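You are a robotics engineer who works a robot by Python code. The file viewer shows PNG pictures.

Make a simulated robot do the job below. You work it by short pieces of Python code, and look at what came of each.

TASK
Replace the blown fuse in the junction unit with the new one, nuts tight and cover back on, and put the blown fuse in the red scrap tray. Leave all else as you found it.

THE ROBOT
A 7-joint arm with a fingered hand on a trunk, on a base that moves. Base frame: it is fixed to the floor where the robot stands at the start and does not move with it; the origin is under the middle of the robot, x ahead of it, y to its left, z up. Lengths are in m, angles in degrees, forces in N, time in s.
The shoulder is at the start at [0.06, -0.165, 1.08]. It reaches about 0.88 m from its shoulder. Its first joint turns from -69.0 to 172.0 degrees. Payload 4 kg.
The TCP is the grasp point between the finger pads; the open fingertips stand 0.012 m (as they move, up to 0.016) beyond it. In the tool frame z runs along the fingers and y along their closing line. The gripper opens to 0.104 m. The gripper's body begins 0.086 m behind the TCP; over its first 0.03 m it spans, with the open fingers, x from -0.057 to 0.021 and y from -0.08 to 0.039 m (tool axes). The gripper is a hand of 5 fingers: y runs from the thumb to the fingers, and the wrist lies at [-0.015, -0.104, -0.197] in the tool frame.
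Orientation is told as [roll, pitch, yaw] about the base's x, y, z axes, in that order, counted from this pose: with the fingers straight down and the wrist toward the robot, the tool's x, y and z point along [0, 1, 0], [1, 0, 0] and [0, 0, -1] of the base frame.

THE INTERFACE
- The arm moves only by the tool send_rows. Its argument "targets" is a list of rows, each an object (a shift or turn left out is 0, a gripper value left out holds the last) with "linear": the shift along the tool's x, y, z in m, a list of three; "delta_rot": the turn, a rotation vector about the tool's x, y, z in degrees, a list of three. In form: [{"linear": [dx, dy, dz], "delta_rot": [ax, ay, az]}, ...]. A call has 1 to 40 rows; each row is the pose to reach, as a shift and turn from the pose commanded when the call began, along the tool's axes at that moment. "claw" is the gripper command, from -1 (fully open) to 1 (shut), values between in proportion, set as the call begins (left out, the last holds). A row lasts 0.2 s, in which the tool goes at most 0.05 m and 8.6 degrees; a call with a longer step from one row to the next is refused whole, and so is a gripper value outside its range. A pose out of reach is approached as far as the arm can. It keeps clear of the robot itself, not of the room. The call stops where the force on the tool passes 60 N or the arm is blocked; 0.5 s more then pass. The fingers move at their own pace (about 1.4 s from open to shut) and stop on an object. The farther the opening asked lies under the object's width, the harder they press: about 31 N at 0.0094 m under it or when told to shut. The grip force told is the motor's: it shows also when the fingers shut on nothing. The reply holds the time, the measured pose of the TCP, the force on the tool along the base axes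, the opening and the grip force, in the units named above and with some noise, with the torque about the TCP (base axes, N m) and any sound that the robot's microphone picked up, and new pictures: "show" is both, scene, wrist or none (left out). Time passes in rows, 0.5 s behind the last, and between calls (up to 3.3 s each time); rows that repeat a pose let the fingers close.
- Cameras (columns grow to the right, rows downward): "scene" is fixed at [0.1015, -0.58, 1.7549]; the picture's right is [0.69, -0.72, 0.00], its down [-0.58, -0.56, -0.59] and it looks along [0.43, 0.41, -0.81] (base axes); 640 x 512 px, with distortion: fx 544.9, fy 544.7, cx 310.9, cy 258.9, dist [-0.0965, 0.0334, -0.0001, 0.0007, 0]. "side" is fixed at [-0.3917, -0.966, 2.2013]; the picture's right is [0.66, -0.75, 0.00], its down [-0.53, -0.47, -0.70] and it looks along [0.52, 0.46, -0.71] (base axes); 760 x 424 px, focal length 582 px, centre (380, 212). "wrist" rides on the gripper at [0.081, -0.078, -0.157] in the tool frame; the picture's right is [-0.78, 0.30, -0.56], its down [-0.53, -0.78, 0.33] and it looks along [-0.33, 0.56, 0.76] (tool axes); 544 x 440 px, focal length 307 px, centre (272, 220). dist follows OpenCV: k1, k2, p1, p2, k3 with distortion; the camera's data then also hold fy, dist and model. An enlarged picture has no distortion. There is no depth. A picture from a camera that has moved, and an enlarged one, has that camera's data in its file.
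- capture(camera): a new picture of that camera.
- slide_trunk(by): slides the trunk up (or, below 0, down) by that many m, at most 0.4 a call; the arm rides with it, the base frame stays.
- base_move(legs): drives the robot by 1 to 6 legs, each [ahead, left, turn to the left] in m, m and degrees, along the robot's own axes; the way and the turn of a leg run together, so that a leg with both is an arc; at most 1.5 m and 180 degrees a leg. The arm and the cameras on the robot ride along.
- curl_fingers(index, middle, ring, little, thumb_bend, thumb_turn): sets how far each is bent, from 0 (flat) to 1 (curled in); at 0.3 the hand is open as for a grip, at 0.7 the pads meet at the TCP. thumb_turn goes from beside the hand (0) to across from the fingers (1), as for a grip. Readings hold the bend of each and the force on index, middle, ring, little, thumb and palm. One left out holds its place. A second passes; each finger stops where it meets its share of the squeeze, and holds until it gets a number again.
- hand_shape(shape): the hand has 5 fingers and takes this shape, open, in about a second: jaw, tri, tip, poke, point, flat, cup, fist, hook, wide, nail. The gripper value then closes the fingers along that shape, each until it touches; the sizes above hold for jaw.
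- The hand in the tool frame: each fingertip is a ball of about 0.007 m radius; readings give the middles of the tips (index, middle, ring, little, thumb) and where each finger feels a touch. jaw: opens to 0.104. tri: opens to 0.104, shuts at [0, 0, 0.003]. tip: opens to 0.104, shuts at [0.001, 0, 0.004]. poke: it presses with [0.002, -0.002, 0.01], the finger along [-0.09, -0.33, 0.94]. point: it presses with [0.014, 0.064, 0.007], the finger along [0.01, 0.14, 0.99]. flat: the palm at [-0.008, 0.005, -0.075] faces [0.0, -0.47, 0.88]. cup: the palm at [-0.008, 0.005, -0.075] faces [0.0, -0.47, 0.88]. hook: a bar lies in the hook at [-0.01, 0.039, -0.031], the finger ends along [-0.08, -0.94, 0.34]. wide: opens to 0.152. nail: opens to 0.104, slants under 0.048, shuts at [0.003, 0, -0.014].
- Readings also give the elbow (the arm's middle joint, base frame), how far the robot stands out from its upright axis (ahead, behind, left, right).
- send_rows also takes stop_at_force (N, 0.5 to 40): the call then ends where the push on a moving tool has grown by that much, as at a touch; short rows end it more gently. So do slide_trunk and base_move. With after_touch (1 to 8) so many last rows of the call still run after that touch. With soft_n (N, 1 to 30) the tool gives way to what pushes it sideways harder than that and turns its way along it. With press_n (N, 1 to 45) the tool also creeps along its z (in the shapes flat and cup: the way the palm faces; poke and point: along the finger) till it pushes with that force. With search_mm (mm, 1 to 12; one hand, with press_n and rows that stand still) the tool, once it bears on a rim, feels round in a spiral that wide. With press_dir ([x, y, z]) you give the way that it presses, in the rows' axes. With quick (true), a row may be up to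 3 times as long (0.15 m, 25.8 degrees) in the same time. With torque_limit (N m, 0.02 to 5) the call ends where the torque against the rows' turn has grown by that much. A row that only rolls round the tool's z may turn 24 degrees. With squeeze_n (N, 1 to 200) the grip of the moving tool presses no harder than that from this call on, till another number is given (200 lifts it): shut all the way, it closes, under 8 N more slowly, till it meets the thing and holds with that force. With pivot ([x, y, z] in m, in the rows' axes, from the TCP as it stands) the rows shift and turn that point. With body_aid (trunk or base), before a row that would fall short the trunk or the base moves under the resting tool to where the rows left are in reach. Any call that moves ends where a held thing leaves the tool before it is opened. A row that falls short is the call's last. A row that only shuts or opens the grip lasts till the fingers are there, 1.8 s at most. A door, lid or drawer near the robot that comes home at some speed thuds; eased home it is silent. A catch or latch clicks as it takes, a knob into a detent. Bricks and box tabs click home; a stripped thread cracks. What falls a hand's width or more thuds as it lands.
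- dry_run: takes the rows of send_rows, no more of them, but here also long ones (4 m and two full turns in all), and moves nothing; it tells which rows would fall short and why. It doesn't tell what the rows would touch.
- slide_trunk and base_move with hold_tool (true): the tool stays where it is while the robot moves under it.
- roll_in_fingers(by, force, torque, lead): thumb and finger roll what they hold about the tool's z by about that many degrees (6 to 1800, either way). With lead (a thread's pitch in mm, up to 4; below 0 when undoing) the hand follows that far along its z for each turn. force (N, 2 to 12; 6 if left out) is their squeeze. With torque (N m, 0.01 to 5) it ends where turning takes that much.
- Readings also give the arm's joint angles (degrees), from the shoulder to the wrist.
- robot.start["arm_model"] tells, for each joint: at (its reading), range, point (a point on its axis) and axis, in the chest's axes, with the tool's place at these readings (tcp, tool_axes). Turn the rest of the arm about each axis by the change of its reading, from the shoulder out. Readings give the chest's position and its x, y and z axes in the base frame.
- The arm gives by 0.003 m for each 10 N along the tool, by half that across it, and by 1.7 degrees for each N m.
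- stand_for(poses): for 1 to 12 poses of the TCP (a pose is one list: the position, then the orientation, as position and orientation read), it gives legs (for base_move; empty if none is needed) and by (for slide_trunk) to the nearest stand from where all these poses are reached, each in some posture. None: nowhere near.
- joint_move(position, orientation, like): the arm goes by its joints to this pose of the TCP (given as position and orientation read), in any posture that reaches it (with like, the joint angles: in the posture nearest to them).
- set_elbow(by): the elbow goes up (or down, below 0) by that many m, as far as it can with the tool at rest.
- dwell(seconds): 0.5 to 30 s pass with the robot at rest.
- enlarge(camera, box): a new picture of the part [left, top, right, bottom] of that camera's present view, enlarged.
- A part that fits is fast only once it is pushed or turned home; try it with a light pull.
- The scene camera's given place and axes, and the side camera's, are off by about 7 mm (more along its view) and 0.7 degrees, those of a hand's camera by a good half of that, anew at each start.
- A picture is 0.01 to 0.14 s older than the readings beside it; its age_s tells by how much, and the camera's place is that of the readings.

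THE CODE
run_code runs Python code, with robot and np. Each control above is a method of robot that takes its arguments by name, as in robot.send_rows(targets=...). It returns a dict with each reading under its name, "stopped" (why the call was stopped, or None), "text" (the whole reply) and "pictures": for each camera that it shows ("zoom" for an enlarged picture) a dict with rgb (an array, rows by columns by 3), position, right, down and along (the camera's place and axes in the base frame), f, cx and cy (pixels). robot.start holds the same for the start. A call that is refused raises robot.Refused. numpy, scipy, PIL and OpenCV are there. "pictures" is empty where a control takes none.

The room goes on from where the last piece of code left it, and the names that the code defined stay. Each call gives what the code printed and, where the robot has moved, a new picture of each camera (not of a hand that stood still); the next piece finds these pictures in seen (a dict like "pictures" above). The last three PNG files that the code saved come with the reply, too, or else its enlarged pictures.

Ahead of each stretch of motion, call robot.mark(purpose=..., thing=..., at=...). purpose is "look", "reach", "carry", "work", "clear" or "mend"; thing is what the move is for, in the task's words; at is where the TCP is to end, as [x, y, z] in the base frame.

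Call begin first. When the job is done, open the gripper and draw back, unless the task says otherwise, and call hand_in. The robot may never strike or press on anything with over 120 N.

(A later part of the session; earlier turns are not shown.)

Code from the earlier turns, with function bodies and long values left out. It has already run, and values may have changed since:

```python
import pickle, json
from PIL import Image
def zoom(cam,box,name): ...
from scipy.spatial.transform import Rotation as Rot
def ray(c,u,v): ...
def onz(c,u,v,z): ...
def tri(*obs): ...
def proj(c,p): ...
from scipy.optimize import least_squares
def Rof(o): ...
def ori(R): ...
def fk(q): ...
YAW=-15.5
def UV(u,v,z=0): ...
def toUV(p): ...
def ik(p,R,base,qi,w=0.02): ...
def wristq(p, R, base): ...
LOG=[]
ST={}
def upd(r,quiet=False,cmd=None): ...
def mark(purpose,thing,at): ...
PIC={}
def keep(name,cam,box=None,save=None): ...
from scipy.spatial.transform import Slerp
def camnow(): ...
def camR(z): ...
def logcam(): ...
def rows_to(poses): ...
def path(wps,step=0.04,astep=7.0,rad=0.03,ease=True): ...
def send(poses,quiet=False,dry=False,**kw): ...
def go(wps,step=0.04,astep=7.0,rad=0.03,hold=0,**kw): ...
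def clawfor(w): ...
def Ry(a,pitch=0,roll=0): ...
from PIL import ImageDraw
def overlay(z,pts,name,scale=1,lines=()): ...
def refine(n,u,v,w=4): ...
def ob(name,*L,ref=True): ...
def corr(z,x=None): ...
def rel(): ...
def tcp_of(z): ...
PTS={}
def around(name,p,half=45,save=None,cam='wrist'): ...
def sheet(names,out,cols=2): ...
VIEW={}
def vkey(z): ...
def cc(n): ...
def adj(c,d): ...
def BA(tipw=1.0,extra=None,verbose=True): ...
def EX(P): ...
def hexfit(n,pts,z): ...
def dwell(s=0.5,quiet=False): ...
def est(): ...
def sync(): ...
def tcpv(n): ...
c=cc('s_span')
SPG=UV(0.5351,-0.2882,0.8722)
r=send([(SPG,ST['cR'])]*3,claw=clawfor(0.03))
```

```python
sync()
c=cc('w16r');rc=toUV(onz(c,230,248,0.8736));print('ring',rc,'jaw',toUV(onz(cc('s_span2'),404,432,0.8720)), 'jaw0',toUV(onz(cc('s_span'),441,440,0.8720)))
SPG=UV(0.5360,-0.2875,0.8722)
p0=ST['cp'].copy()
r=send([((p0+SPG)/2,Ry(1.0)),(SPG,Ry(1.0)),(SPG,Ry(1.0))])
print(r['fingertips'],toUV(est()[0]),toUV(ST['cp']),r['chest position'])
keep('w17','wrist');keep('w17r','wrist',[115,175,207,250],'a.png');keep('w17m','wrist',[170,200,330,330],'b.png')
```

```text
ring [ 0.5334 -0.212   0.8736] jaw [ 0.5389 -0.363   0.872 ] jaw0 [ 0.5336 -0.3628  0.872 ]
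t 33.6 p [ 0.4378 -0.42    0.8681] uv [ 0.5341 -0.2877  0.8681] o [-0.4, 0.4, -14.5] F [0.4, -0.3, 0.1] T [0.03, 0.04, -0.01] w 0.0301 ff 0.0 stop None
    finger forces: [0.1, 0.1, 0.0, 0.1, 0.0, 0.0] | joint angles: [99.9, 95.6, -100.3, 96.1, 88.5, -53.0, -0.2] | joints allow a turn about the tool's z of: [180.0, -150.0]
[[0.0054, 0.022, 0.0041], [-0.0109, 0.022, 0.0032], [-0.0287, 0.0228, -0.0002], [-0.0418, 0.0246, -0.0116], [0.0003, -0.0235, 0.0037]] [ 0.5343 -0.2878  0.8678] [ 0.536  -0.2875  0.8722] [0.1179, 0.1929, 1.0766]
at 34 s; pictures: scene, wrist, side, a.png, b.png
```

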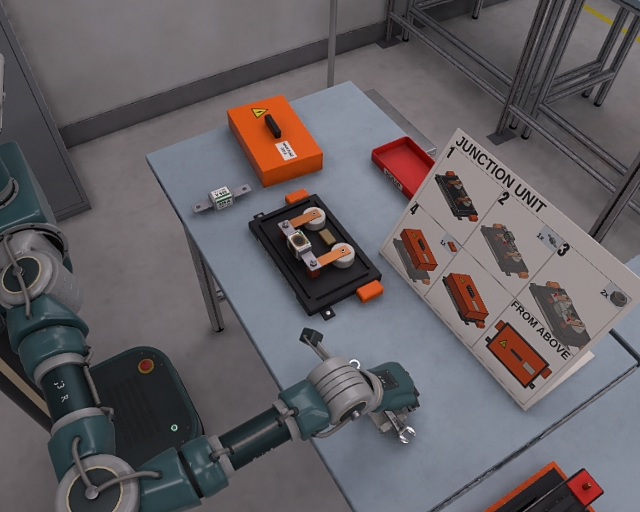

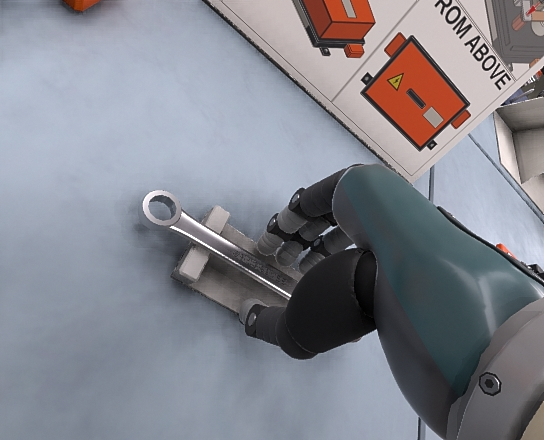

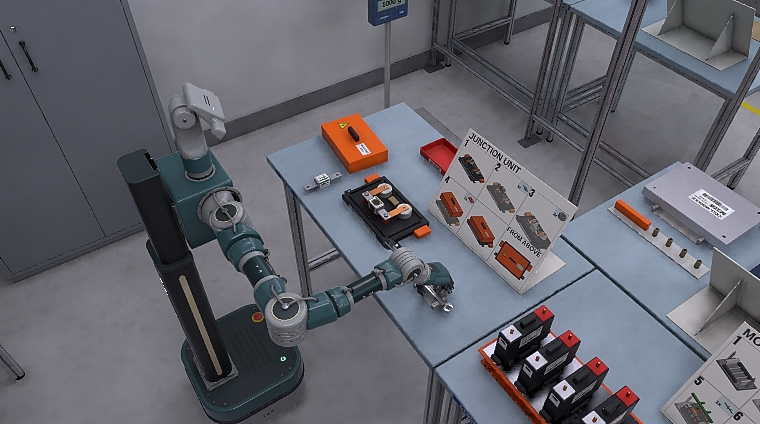

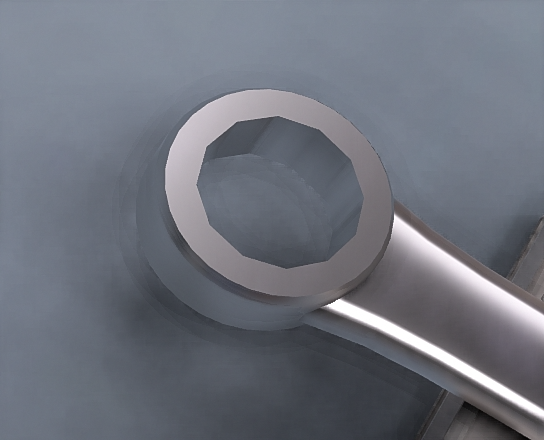

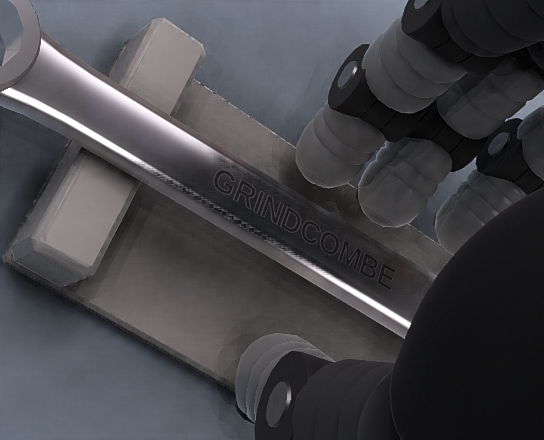

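```python
import re
def truecmd(n=6):
    ft=np.array(ST['r']['fingertips']);A=[];B=[];rng=np.random.default_rng(1)
    for k in range(n):
        d=rng.uniform(-0.02,0.02,3)*np.array([1,1,1])-[0,0,0.02]
        o=robot.dry_run(targets=[{'linear':[float(x) for x in d]}])
        t=o['text'];m=t[t.index('(base frame):')+13:].strip().split('\n')[0]
        B+=list(np.array(json.loads(m)));A+=list(ft+d)
    A=np.array(A);B=np.array(B);R,_=Rot.align_vectors(B-B.mean(0),A-A.mean(0));R=R.as_matrix()
    return B.mean(0)-R@A.mean(0),R
o=robot.dry_run(targets=[{'linear':[0,0,0]}]);print(o.keys(),o['text'])
p,R=truecmd();print(toUV(p),ori(R))
for l in LOG[-8:]: print(l['clock'],toUV(l['position']),l['orientation'],l['chest position'],l['chest axes'][2],l['trunk travel left (down, up)'])
```

```text
dict_keys(['stopped', 'text', 'every row is in reach', 'fingertips at the last pose, as now bent (base frame)', 'pictures']) every row is in reach
fingertips at the last pose, as now bent (base frame): [[0.461, -0.42, 0.863], [0.457, -0.437, 0.863], [0.454, -0.453, 0.868], [0.451, -0.467, 0.88], [0.416, -0.415, 0.864]]
[ 0.5348 -0.2879  0.8674] [ -0.9071   0.6377 -14.742 ]
21.0 [0.689  0.3833 0.9253] [0.1, 0.3, -15.4] [0.1208, 0.1954, 1.0792] [0.003, -0.0014, 1.0] [-0.574, 0.336]
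24.1 [ 0.6013 -0.0029  0.9725] [0.4, 0.2, -15.3] [0.1187, 0.1935, 1.0813] [0.0012, -0.0036, 1.0] [-0.574, 0.336]
26.4 [ 0.5393 -0.2902  0.9099] [0.4, 0.2, -15.3] [0.1184, 0.1917, 1.0762] [0.0001, -0.0045, 1.0] [-0.574, 0.336]
26.9 [ 0.5387 -0.2897  0.9101] [0.2, 0.2, -15.4] [0.1183, 0.1917, 1.0762] [0.0, -0.0046, 1.0] [-0.571, 0.339]
28.2 [ 0.535  -0.2859  0.8781] [0.0, 0.1, -15.5] [0.1183, 0.1917, 1.0762] [0.0, -0.0045, 1.0] [-0.571, 0.339]
30.1 [ 0.535  -0.2868  0.8764] [0.3, -0.2, -15.5] [0.1175, 0.1927, 1.0758] [-0.0004, -0.0039, 1.0] [-0.571, 0.339]
32.6 [ 0.5364 -0.2873  0.8778] [0.5, -0.1, -15.4] [0.1179, 0.1929, 1.0766] [0.0, -0.0045, 1.0] [-0.571, 0.339]
33.6 [ 0.5341 -0.2877  0.8681] [-0.4, 0.4, -14.5] [0.1179, 0.1929, 1.0766] [0.0, -0.0045, 1.0] [-0.571, 0.339]
at 34 s; pictures: scene, wrist, side
```

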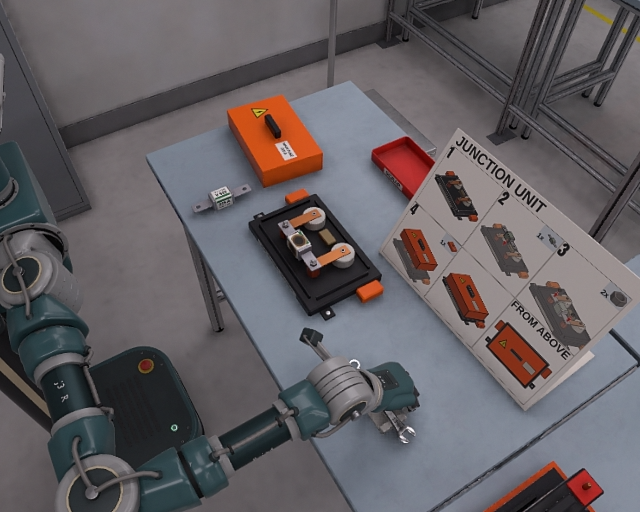

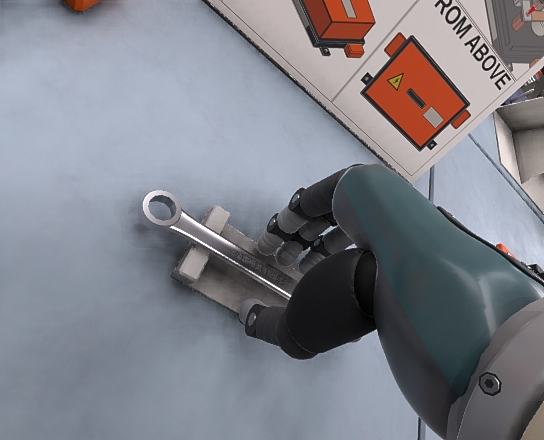

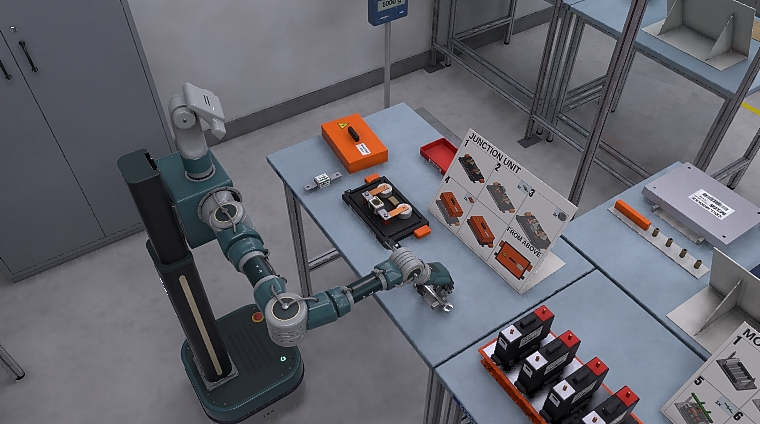

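```python
def tsync():
    ST['cp'],ST['cR']=truecmd(8)
tsync()
c=cc('w17r');print('ring',toUV(onz(c,280,192,0.8736)))
SPG=UV(0.5365,-0.2878,0.8717)
p0=ST['cp'].copy();R1=Rof([-0.3,0.2,YAW+1.0])
r=send([((p0+SPG)/2,R1),(SPG,R1),(SPG,R1)])
print(toUV(est()[0]),toUV(truecmd()[0]))
keep('w18','wrist');keep('w18r','wrist',[115,175,207,250],'a.png');keep('w18m','wrist',[170,200,330,330],'b.png')
```

```text
ring [ 0.533  -0.2125  0.8736]
t 34.3 p [ 0.4402 -0.4215  0.8708] uv [ 0.5368 -0.2885  0.8708] o [0.2, -0.1, -14.5] F [1.0, 0.3, 0.0] T [0.02, -0.03, 0.03] w 0.0301 ff 0.0 stop None
    finger forces: [0.0, 0.0, 0.1, 0.1, 0.1, 0.0] | joint angles: [100.0, 95.6, -100.0, 95.6, 89.5, -52.9, -0.8] | joints allow a turn about the tool's z of: [190.0, -150.0]
[ 0.5369 -0.289   0.8713] [ 0.5364 -0.2876  0.872 ]
at 34 s; pictures: scene, wrist, side, a.png, b.png
```

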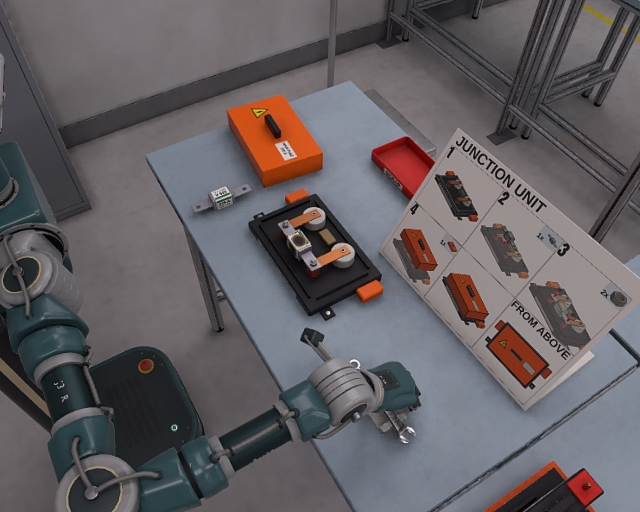

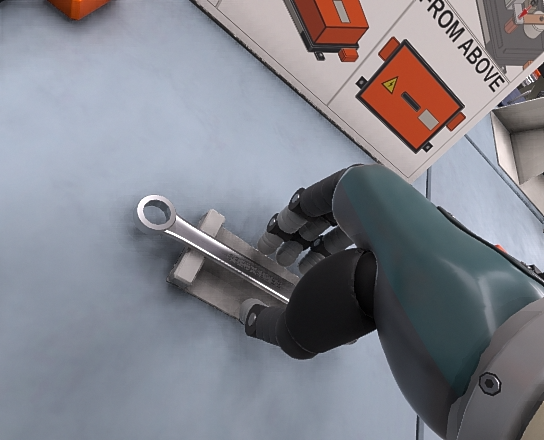

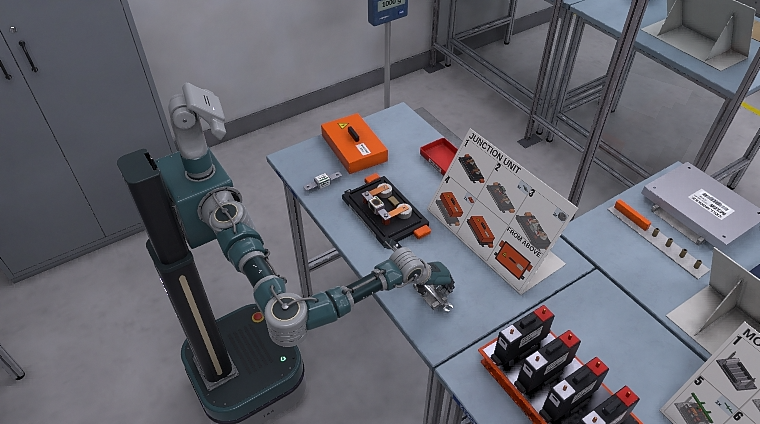

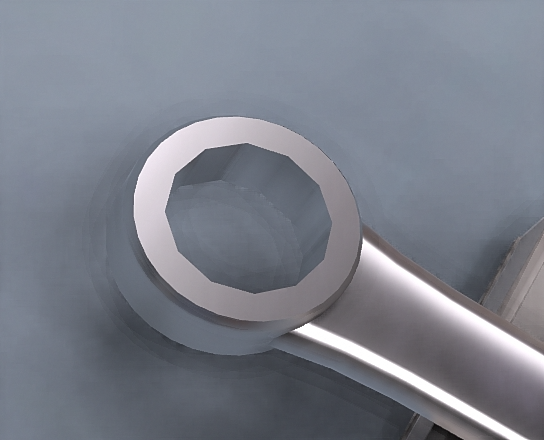

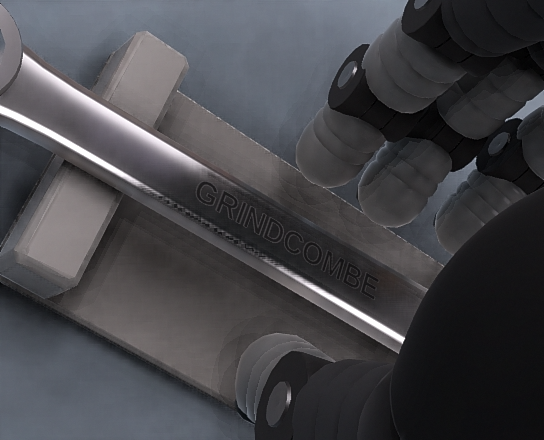

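```python
mark('reach','spanner',SPG)
def still(n,**kw): return send([(ST['cp'],ST['cR'])]*n,**kw)
r=still(4,claw=1.0,squeeze_n=10)
print(r['fingertips'],toUV(est()[0]))
keep('w19','wrist');keep('w19r','wrist',[115,175,207,250],'a.png');keep('w19m','wrist',[170,200,330,330],'b.png')
```

```text
t 36.1 p [ 0.44   -0.4214  0.8708] uv [ 0.5366 -0.2885  0.8708] o [0.2, -0.1, -14.5] F [-0.1, 0.3, 0.1] T [-0.02, 0.02, 0.07] w 0.0092 ff 10.2 stop None
    mean force: [0.23, 0.21, 0.23] | finger forces: [5.6, 2.2, 1.6, 0.1, 9.2, 0.0] | touch: [[0.007, 0.0063, 0.0038], [-0.0095, 0.0039, 0.0042], [-0.0266, 0.003, 0.0019], -, [0.0001, -0.008, 0.0025]] | joint angles: [100.0, 95.6, -100.0, 95.7, 89.5, -52.9, -0.8] | joints allow a turn about the tool's z of: [190.0, -150.0]
[[0.0061, 0.0116, 0.0045], [-0.0101, 0.0097, 0.0045], [-0.0283, 0.0077, -0.0005], [-0.0432, 0.0075, -0.012], [0.0007, -0.0137, 0.003]] [ 0.5367 -0.289   0.8712]
at 36 s; pictures: scene, wrist, side, a.png, b.png
```

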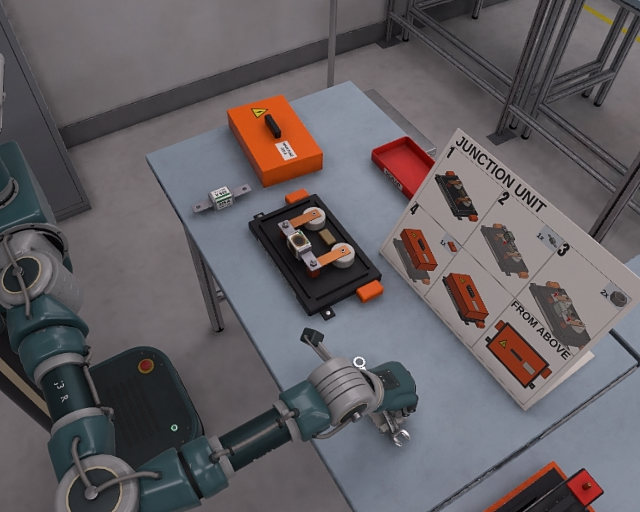

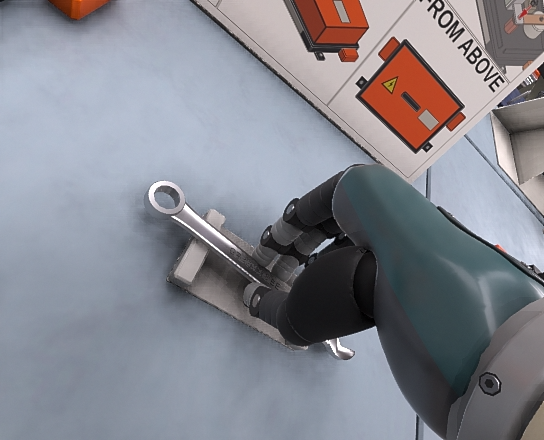

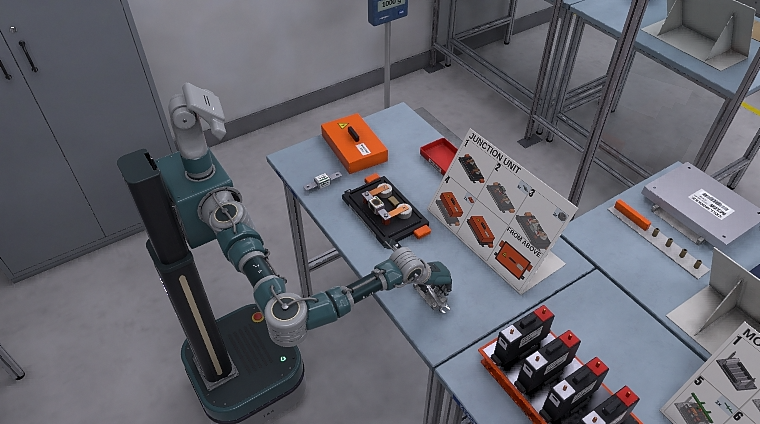

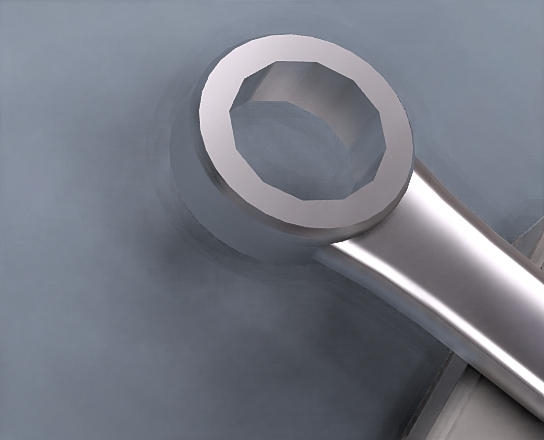

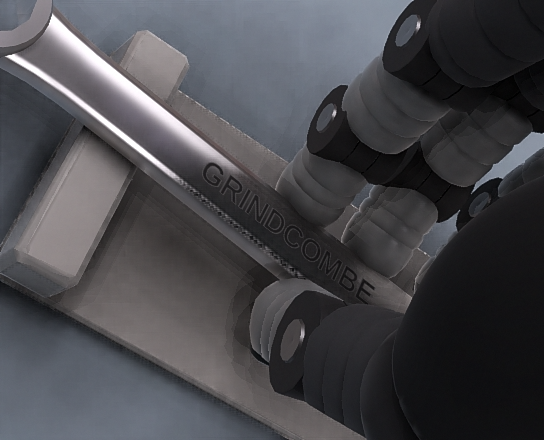

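```python
from scipy.ndimage import map_coordinates, gaussian_filter
def projN(c,P):
    q=(np.asarray(P)-c['position'])@camR(c);return np.c_[c['cx']+c['f']*q[:,0]/q[:,2],c['cy']+c.get('fy',c['f'])*q[:,1]/q[:,2]]
def edgefit(c,model,x0,scale,ks=(10,6,3,2),prior=None,out=None,thr=1.5):
    # model(x)-> (P,Tn) points and tangents in the world
    im=gaussian_filter(c['rgb'].astype(float),(0.9,0.9,0));x=np.array(x0,float);H,W=im.shape[:2]
    for k in ks:
        P,Tn,vis=model(x,None);U=projN(c,P);D=projN(c,P+Tn*1e-5)-U;D/=np.linalg.norm(D,axis=1)[:,None];N=np.c_[-D[:,1],D[:,0]]
        s=np.arange(-k-0.5,k+0.51,0.25);S=U[:,None,:]+s[None,:,None]*N[:,None,:]
        v=np.mean([np.stack([map_coordinates(im[...,ch],[S[...,1]+a*D[:,None,1]-0.5,S[...,0]+a*D[:,None,0]-0.5],order=1,mode='nearest') for ch in range(3)],-1) for a in (-1.5,0,1.5)],0)
        g=np.linalg.norm(v[:,4:]-v[:,:-4],axis=2);sm=s[2:-2];j=(g*np.exp(-0.5*(sm/(1.2*k))**2)).argmax(1);gm=g[np.arange(len(j)),j]
        ok=vis&(gm>thr)&(j>0)&(j<len(sm)-1)&(U[:,0]>2)&(U[:,0]<W-2)&(U[:,1]>2)&(U[:,1]<H-2)
        Tg=U+sm[j][:,None]*N;w=np.clip(gm/8,0.3,1)
        def f(y):
            e=(np.sum((projN(c,model(y,None)[0])-Tg)*N,1)*w)[ok]
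            return np.r_[e,prior(y)] if prior else e
        so=least_squares(f,x,x_scale=scale,loss='cauchy',f_scale=0.8);x=so.x
    e=so.fun[:ok.sum()]
    if out:
        I=Image.fromarray(c['rgb']).resize((W*2,H*2),Image.LANCZOS);d=ImageDraw.Draw(I);P,Tn,vis=model(x,None)
        for (u,v),o,vv in zip(projN(c,P)*2,ok,vis):
            if vv: d.ellipse([u-1,v-1,u+1,v+1],fill=(0,255,0) if o else (255,0,0))
        I.save(out)
    return x,round(float(np.median(np.abs(e))),2),int(ok.sum())
def poly(n,r,a0=0,m=5,z=0):
    a=np.radians(a0+np.arange(n+1)*360/n);V=np.c_[r*np.cos(a),r*np.sin(a),np.full(n+1,z)];t=(np.arange(m)+0.5)/m
    P=(V[:-1,None]*(1-t[None,:,None])+V[1:,None]*t[None,:,None]).reshape(-1,3);T=np.repeat(V[1:]-V[:-1],m,0);return P,T/np.linalg.norm(T,axis=1)[:,None]
RING={'ri':0.00745,'ro':0.0101,'h':0.009,'ro2':0.0104}
def ringmodel(c,p,R,ri,ro,h,ro2):
    # p: centre of top face, R: x to the ring from the shank, z up
    cl=R.T@(c['position']-p);dv=cl[:2]/np.linalg.norm(cl[:2])
    A,TA=poly(12,ri);B,TB=poly(60,ro,m=1);C,TC=poly(12,ri,z=-h);D,TD=poly(60,ro2,m=1,z=-h+0.0005)
    top=C[:,:2]+cl[:2]*h/(cl[2]+h)
    vC=np.linalg.norm(top,axis=1)<ri*0.88
    vD=((D[:,:2]@dv)>0.45*ro2)&(D[:,0]>-0.55*ro2)
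    P=np.r_[A,B,C,D];T=np.r_[TA,TB,TC,TD];vis=np.r_[np.ones(120,bool),vC,vD]
    return P@R.T+p,T@R.T,vis
def Rsp(roll,pitch,yaw): return Rot.from_euler('xyz',[roll,pitch,yaw+YAW+90],degrees=True).as_matrix()
for n,uv in (('w18r',(249,218)),('w14r',(250,217)),('w17r',(280,192))):
    c=cc(n);p0=onz(c,*uv,0.8736)
    m=lambda x,_: ringmodel(c,np.r_[x[0],x[1],0.8736],Rsp(0,0,x[2]),*x[3:7])
    x,e,k=edgefit(c,m,[p0[0],p0[1],1,0.00745,0.0101,0.009,0.0104],[1e-3,1e-3,1,1e-3,1e-3,1e-3,1e-3],ks=(5,4,3,2),out='a.png')
    print(n,toUV([x[0],x[1],0]),x[2],x[3:]*1000,e,k)
```

```text
w18r [ 0.5345 -0.2136  0.    ] 2.2740215117465548 [ 7.4637 10.078   9.44   10.4835] 0.27 153
w14r [ 0.535  -0.2121  0.    ] -0.126486393558617 [ 7.4335 10.0416  9.2978 10.4799] 0.26 153
w17r [ 0.5332 -0.2126  0.    ] 2.4699420070163107 [ 7.4254 10.0279  9.3456 10.4424] 0.3 154
at 36 s; pictures: a.png
```

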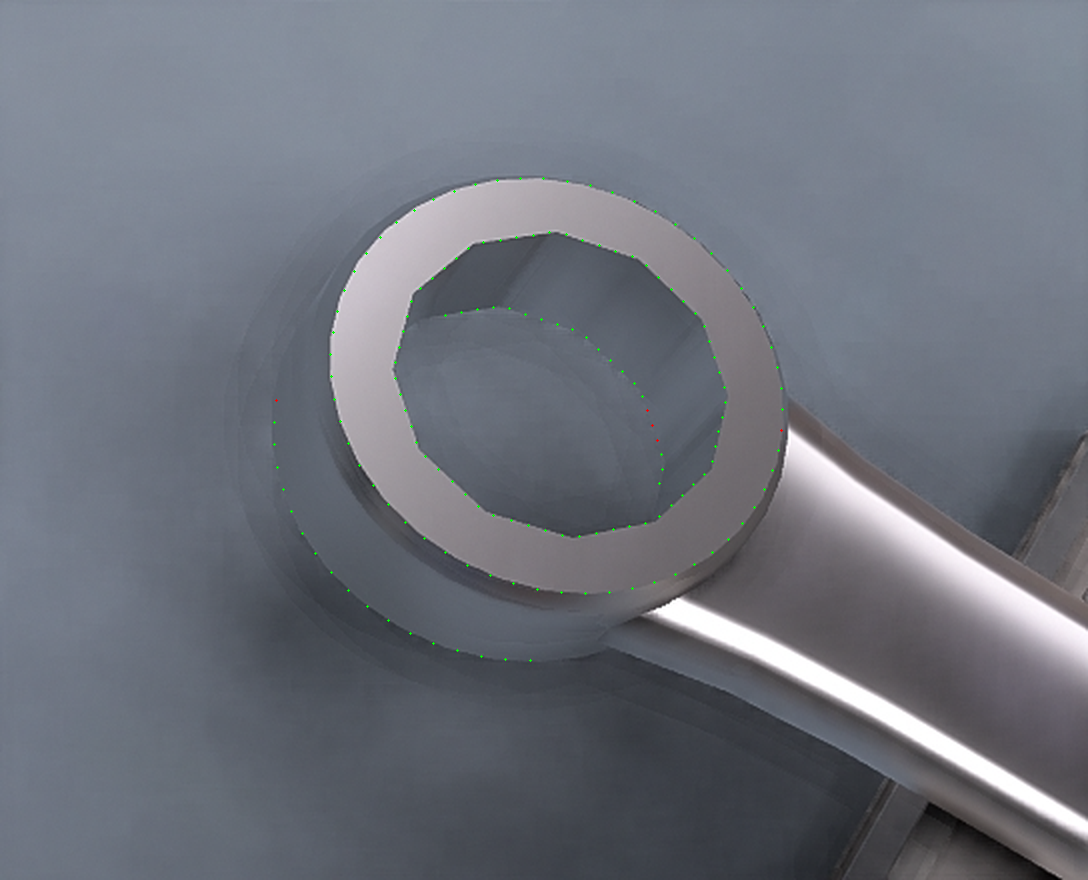

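```python
RG=(0.00744,0.01005,0.00935,0.01047)
FLIP=np.diag([1.,-1,-1])
def ringfit(n,uv=None,x0=None,out=None,ks=(10,7,5,3,2)):
    # x: ring top centre in the tool frame, then roll (about shank), pitch, yaw in the tool frame
    c=cc(n);tp,tR=tcpv(n)
    def pose(x): return tp+tR@x[:3],tR@Rot.from_euler('xyz',x[3:],degrees=True).as_matrix()@FLIP
    x0=np.array(x0,float)
    if uv is not None:
        o,d=ray(c,*uv);ot,dt=tR.T@(o-tp),tR.T@d;x0[:3]=ot+dt*(x0[2]-ot[2])/dt[2]
    m=lambda x,_: ringmodel(c,*pose(x),*RG)
    x,e,k=edgefit(c,m,x0,[1e-3]*3+[1,1,1],ks=ks,out=out)
    p,R=pose(x)
    print(n,'tool',x[:3]*1000,'rpy',x[3:],'err',e,k,'| world',toUV(p),'tilt/yaw',Rot.from_matrix(Rot.from_euler('z',-YAW-90,degrees=True).as_matrix()@R).as_euler('xyz',degrees=True))
    return x,p,R
x,p,R=ringfit('w18r',(249,218),[0,0,-0.002,0,0,-1])
x,p,R=ringfit('w19r',(308,131),[0,0,-0.002,8,0,6],out='a.png')
```

```text
w18r tool [75.9191 -1.4829 -2.3438] rpy [ 0.5495 -0.179  -1.2808] err 0.25 153 | world [ 0.5342 -0.2136  0.8743] tilt/yaw [0.4248 0.     2.3115]
w19r tool [75.7965  9.5356 -2.2332] rpy [1.4721 0.0918 7.1428] err 0.26 155 | world [ 0.545  -0.2135  0.8741] tilt/yaw [ 1.3647 -0.2331 -6.0981]
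at 36 s; pictures: a.png
```

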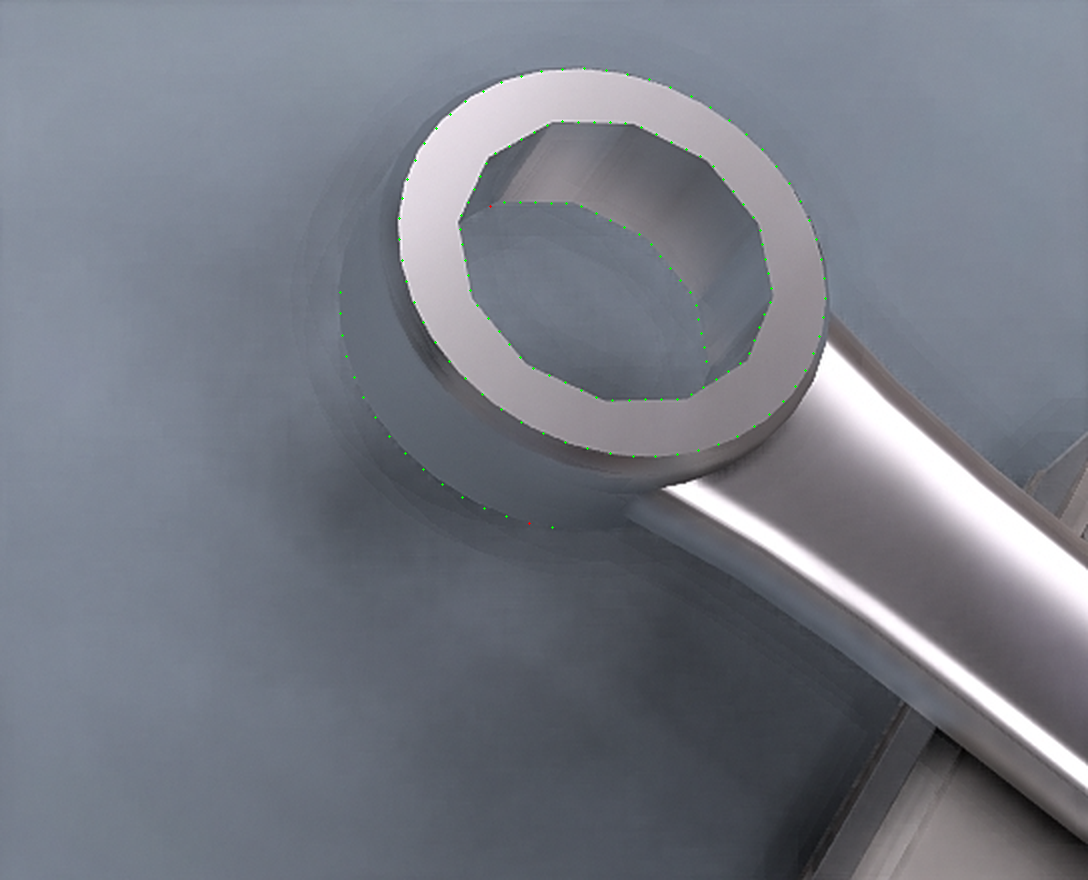

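```python
mark('carry','spanner',UV(0.53,-0.065,0.915))
p0=ST['cp'].copy()
r=send([(p0+[0,0,dz],ST['cR']) for dz in (0,0,0.003,0.012,0.03,0.05,0.06,0.06)],claw=1.0,squeeze_n=200)
print(r['fingertips'])
keep('w20','wrist');keep('w20r','wrist',[120,160,212,235])
x,p,R=ringfit('w20r',None,x,out='a.png',ks=(25,15,10,7,5,3,2))
```

```text
t 37.9 p [ 0.4396 -0.4204  0.9315] uv [ 0.536  -0.2876  0.9315] o [0.2, -0.1, -14.5] F [0.3, 0.3, -1.0] T [-0.01, 0.0, -0.02] w 0.0062 ff 31.4 stop None
    finger forces: [17.6, 7.3, 3.1, 0.0, 26.9, 0.1] | touch: [[0.0068, 0.0064, 0.0036], [-0.0109, 0.0063, 0.0044], [-0.0281, 0.0029, 0.0054], -, [-0.0001, -0.007, 0.0015]] | joint angles: [103.0, 94.8, -92.6, 95.1, 90.2, -63.2, -0.6] | joints allow a turn about the tool's z of: [180.0, -110.0]
[[0.0071, 0.0108, 0.0038], [-0.0101, 0.0097, 0.0045], [-0.0274, 0.0064, -0.0013], [-0.0432, 0.0075, -0.012], [0.0015, -0.0109, 0.0012]]
w20r tool [75.5863  5.9007 -7.1158] rpy [8.9974 6.6961 6.6018] err 0.32 70 | world [ 0.5399 -0.2129  0.9386] tilt/yaw [ 8.8969 -6.9676 -5.591 ]
at 38 s; pictures: scene, wrist, side, a.png
```

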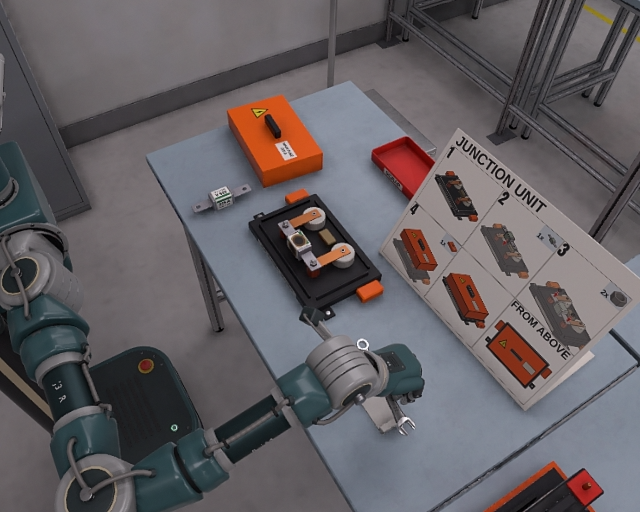

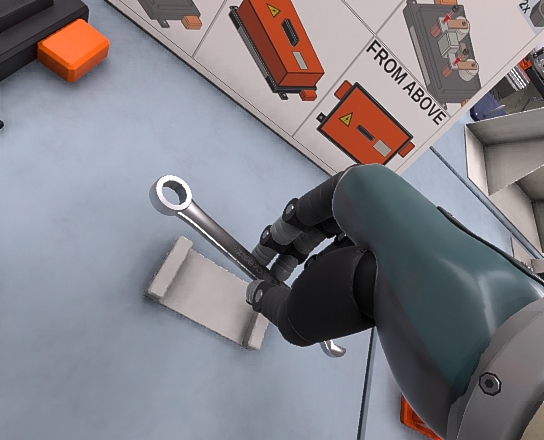

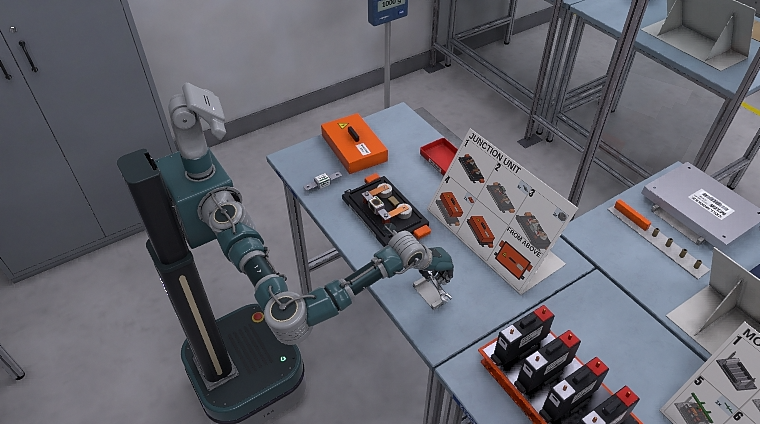

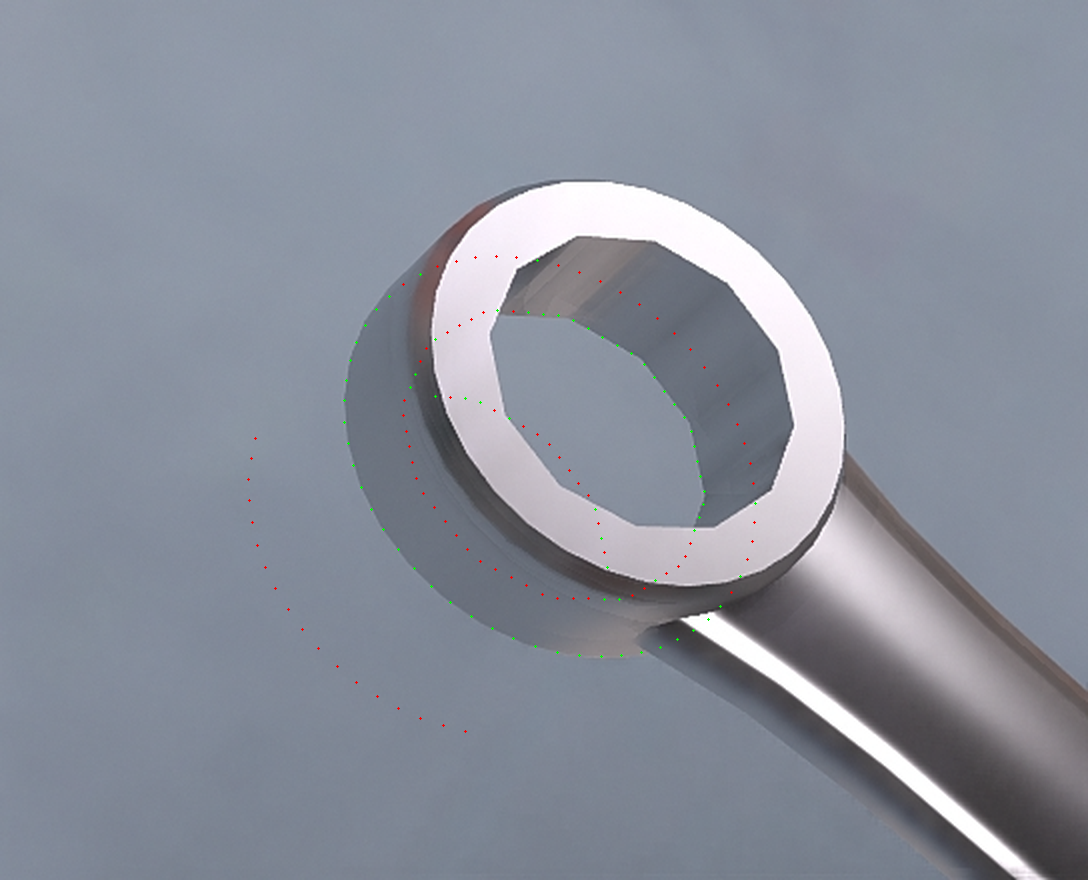

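```python
def coarse(c,P,Tn,rng=100,sig=2.5):
    g=gaussian_filter(c['rgb'].astype(float).mean(2),sig);gy,gx=np.gradient(g)
    U=projN(c,P);D=projN(c,P+Tn*1e-5)-U;D/=np.linalg.norm(D,axis=1)[:,None];N=np.c_[-D[:,1],D[:,0]]
    H,W=g.shape;s=np.arange(-rng,rng+1,2);du,dv=np.meshgrid(s,s);du=du.ravel();dv=dv.ravel()
    X=np.clip((U[:,0][None]+du[:,None]).astype(int),0,W-1);Y=np.clip((U[:,1][None]+dv[:,None]).astype(int),0,H-1)
    sc=np.sqrt(np.abs(gx[Y,X]*N[:,0]+gy[Y,X]*N[:,1])).sum(1);j=sc.argmax();return np.array([du[j],dv[j]])
def ringauto(n,x0,out=None,rng=100):
    c=cc(n);tp,tR=tcpv(n);x0=np.array(x0,float)
    p=tp+tR@x0[:3];R=tR@Rot.from_euler('xyz',x0[3:],degrees=True).as_matrix()@FLIP
    P,T,v=ringmodel(c,p,R,*RG);d=coarse(c,P[:120],T[:120],rng)
    return ringfit(n,proj(c,p)+d,x0,out,ks=(8,6,4,3,2))
def ringshot(n,x0,out=None,rng=100):
    p,R=tcp_of(camnow());around(n,p+R@np.array(x0[:3]),46);return ringauto(n,x0,out,rng)
XR,p,R=ringauto('w20r',[0.0758,0.0095,-0.007,5,5,7],out='a.png')
```

```text
w20r tool [74.2122 10.169  -9.7329] rpy [4.9853 5.9402 6.3972] err 0.48 157 | world [ 0.5442 -0.2142  0.9412] tilt/yaw [ 4.884  -6.2113 -5.3877]
at 38 s; pictures: a.png
```

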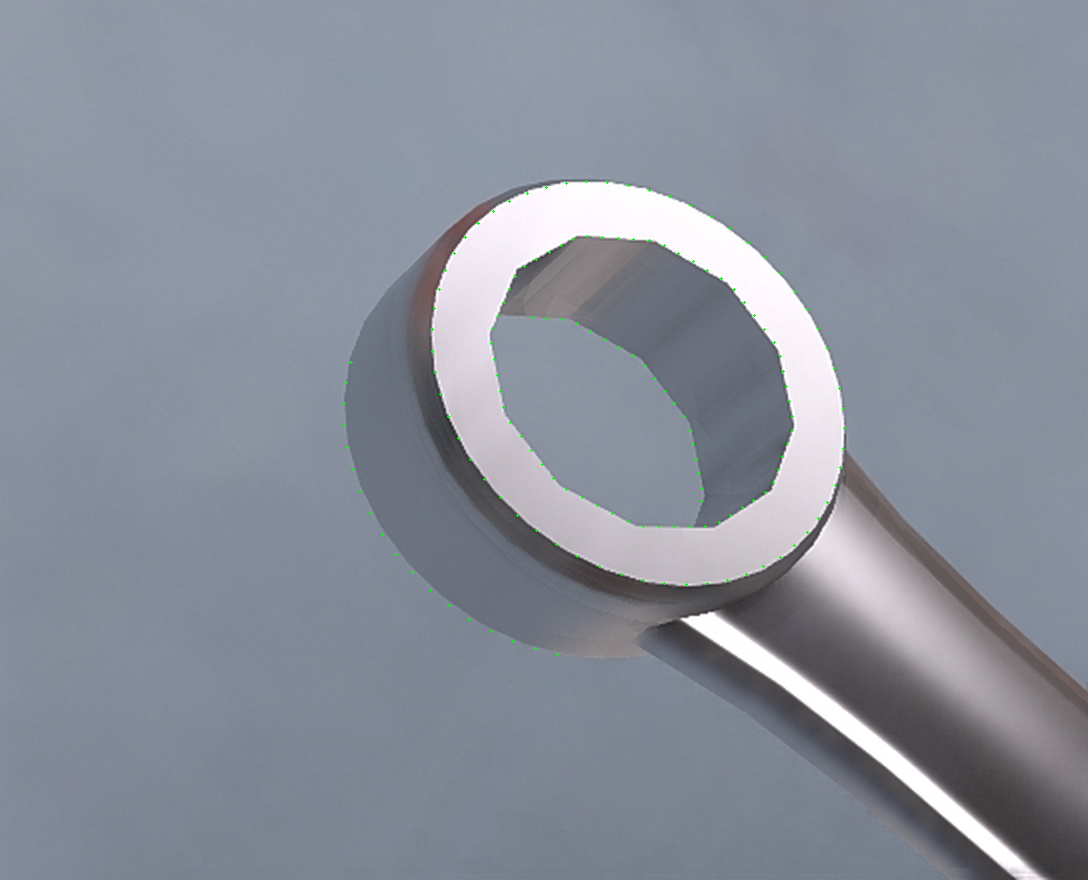

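```python
def Rx_(x): return Rot.from_euler('xyz',x[3:],degrees=True).as_matrix()@FLIP
def tcp_for(x,pring,psi):
    R=Rsp(0,0,psi)@Rx_(x).T;return np.array(pring)-R@x[:3],R
tsync()
sR=PTS['studR'].copy();sL=PTS['studL'].copy()
p,R=tcp_for(XR,np.r_[sR[:2],0.932],-23.7);print(toUV(p),ori(R))
mark('carry','spanner onto the right nut',p-[0,0,0.02])
r=go([((ST['cp']+p)/2+[0,0,0.02],Slerp([0,1],Rot.from_matrix([ST['cR'],R]))(0.55).as_matrix()),(p+[0,0,0.012],R),(p,R)],step=0.03,rad=0.02,hold=1)
print(r['fingertips'])
keep('w21','wrist')
XR,pr,Rr=ringshot('w21r',XR,'a.png')
around('w21n',sR,46,'b.png');around('w21L',sL,46);around('w21bl',PTS['boltL'],46);around('w21br',PTS['boltR'],46)
sheet(['w21n','w21L','w21bl','w21br'],'b.png')
```

```text
[ 0.5406 -0.0723  0.9299] [ -6.4569  -4.2938 -32.8193]
t 40.1 p [ 0.4999 -0.2127  0.9304] uv [ 0.5386 -0.0714  0.9304] o [-6.4, -3.2, -32.6] F [0.5, -0.4, -0.4] T [-0.02, 0.02, -0.01] w 0.0062 ff 31.6 stop None
    finger forces: [17.2, 7.9, 2.6, 0.0, 26.7, 0.0] | touch: [[0.0063, 0.0078, 0.0035], [-0.0104, 0.0042, 0.0029], [-0.0272, 0.002, 0.0056], -, [0.0002, -0.007, 0.0019]] | joint angles: [98.7, 76.7, -90.5, 128.9, 56.6, -85.7, 67.4] | joints allow a turn about the tool's z of: [110.0, -230.0]
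[[0.0066, 0.011, 0.0048], [-0.0101, 0.0097, 0.0045], [-0.0272, 0.0054, -0.0012], [-0.0432, 0.0075, -0.012], [0.0015, -0.0109, 0.0012]]
w21r tool [73.7761 11.8416 -9.2878] rpy [4.7265 5.5875 7.6605] err 0.27 155 | world [ 0.5722 -0.0047  0.9328] tilt/yaw [  0.6854   0.1801 -24.6664]
at 40 s; pictures: scene, wrist, side, a.png, b.png
```

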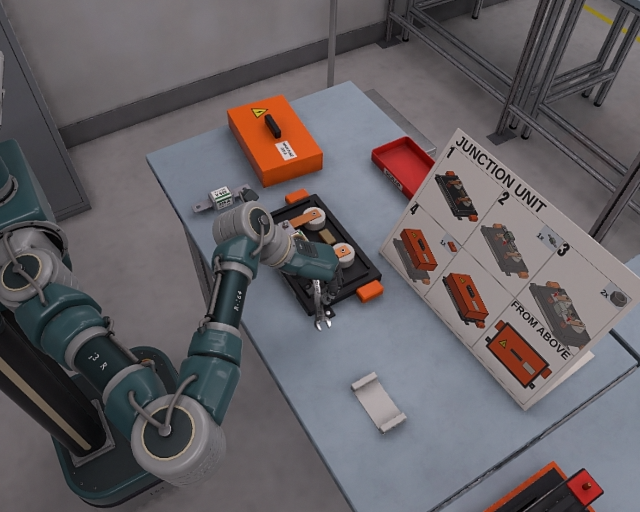

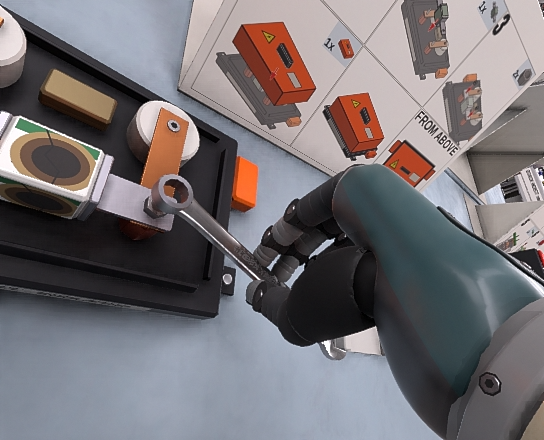

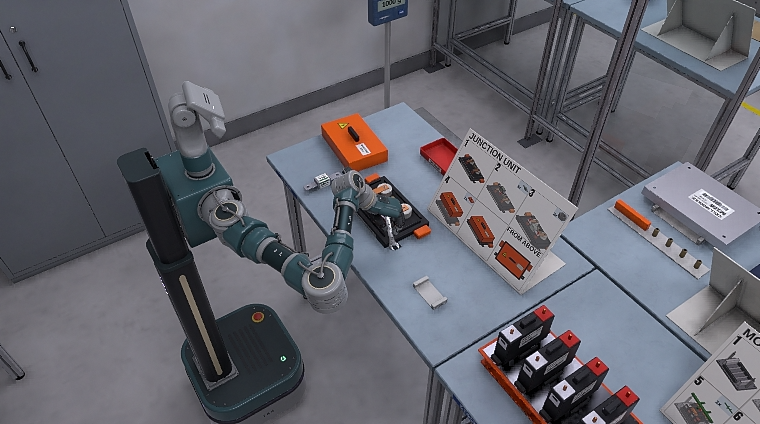

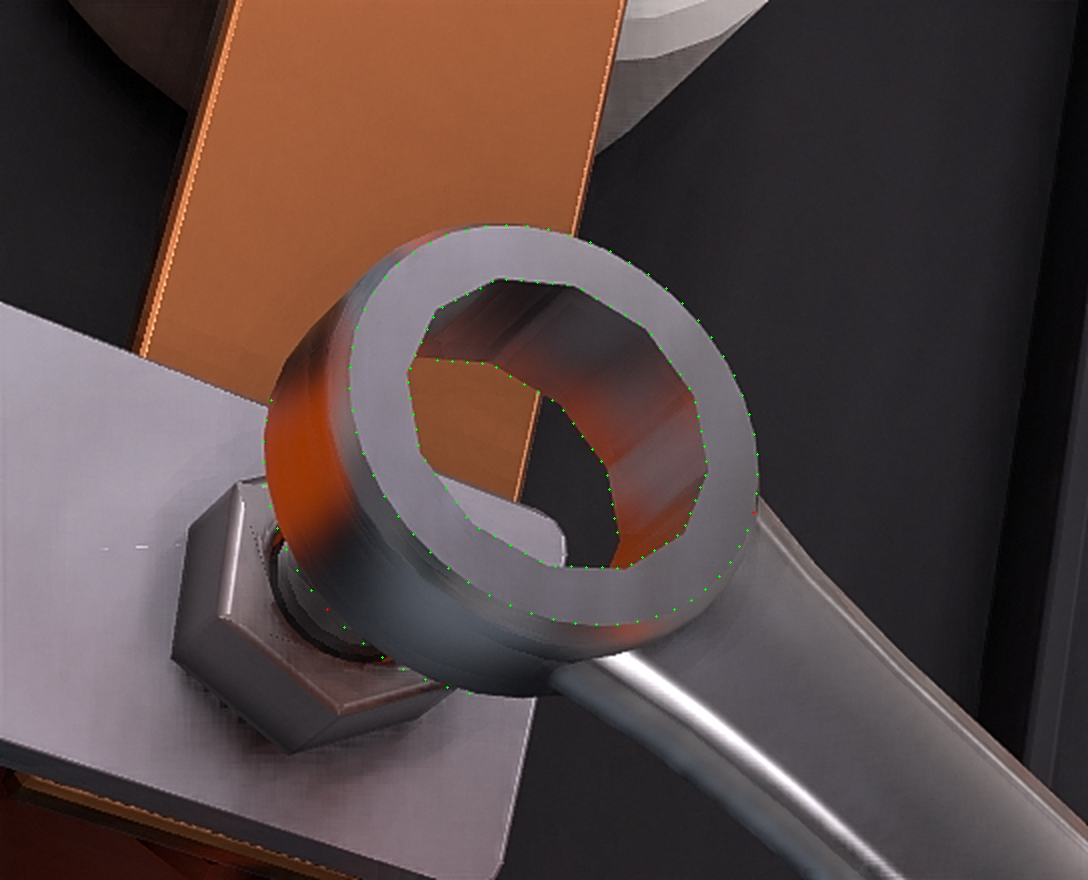

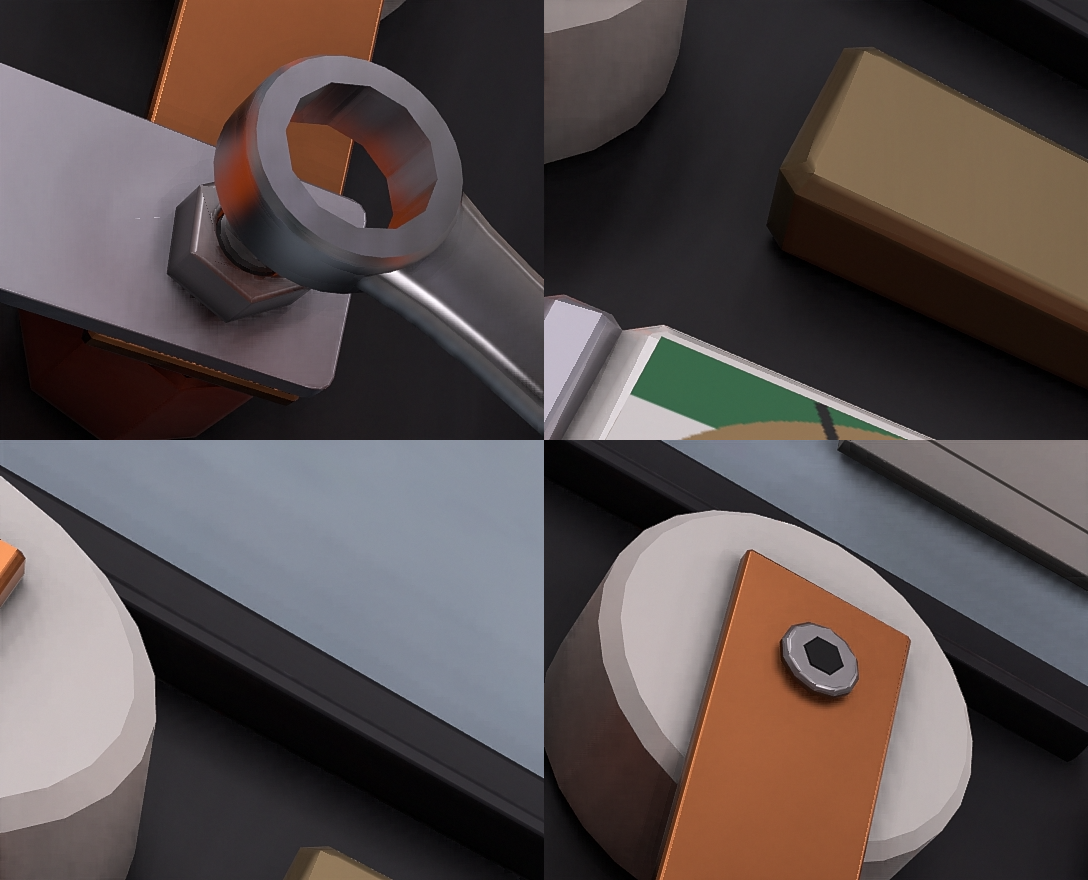

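```python
around('w21f',PTS['foot'],46,'a.png')
ob('boltR',('w21br',280,216),ref=False)
ob('cuR1',('w11br',246,122),('w21br',207,110),('s_in',445.5,245.5),ref=False);ob('cuR2',('w11br',356,191),('w21br',366,197),('s_in',471,283),ref=False)
ob('nR1',('w11R',259,262),('w21n',196,250),ref=False);ob('nR2',('w11R',276,203),('w21n',203,185),ref=False);ob('nR3',('w11R',294,307),('w21n',254,297),ref=False)
BA(1.0,EX)
print(VIEW[vkey(PIC['w21'])])
XR,pr,Rr=ringauto('w21r',XR)
c=cc('w21n');nut=[UV(0.5725+0.0075*np.cos(a),-0.0038+0.0075*np.sin(a),zz) for zz in (0.9086,0.902) for a in np.radians(6.3+60*np.arange(7))]
overlay(c,[PTS['studR']],'b.png',2,lines=[nut[:7],nut[7:]])
```

```text
cost 18.1 w [ 1.9689 -2.3574 -3.397 ] [-0.1921  0.2661 -0.1188] s [ 1.488   4.191  -4.2256] [ 0.2924  0.04   -0.1425]
t1 [0.6255 0.1299 0.9256]
t2 [0.5854 0.152  0.9259]
t3 [0.5853 0.1081 0.9258]
FL [0.6783 0.1713 0.9251]
sTL [0.8659 0.1678 0.8751]
sBL [0.8657 0.1679 0.8592]
sTR [0.866  0.0979 0.8751]
sBR [0.8659 0.098  0.8592]
nfFar [0.5581 0.2763 0.8682]
nfNear [0.4462 0.2784 0.8682]
studL [0.5724 0.1076 0.9146]
studR [ 0.5724 -0.0041  0.9146]
boltL [0.6401 0.1077 0.902 ]
boltR [ 0.6401 -0.0041  0.9019]
foot [ 0.5546 -0.0901  0.8584]
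ring0 [ 0.5351 -0.2118  0.8725]
cuR1 [0.6526 0.0062 0.8986]
cuR2 [ 0.6524 -0.0148  0.8988]
nR1 [0.5679 0.002  0.9101]
nR2 [0.575  0.0029 0.91  ]
nR3 [ 0.565  -0.0044  0.9104]
[('FL', 'zs', array([-1.11,  0.09])), ('cuR1', 's_in', array([-0.84,  0.55]))]
[-0.0002  0.0002 -0.0004  0.0003  0.0004 -0.0003]
w21r tool [74.011  11.7585 -9.164 ] rpy [4.7297 5.5153 7.6511] err 0.27 155 | world [ 0.5718 -0.0043  0.9322] tilt/yaw [  0.7194   0.2542 -24.6792]
at 40 s; pictures: a.png, b.png
```

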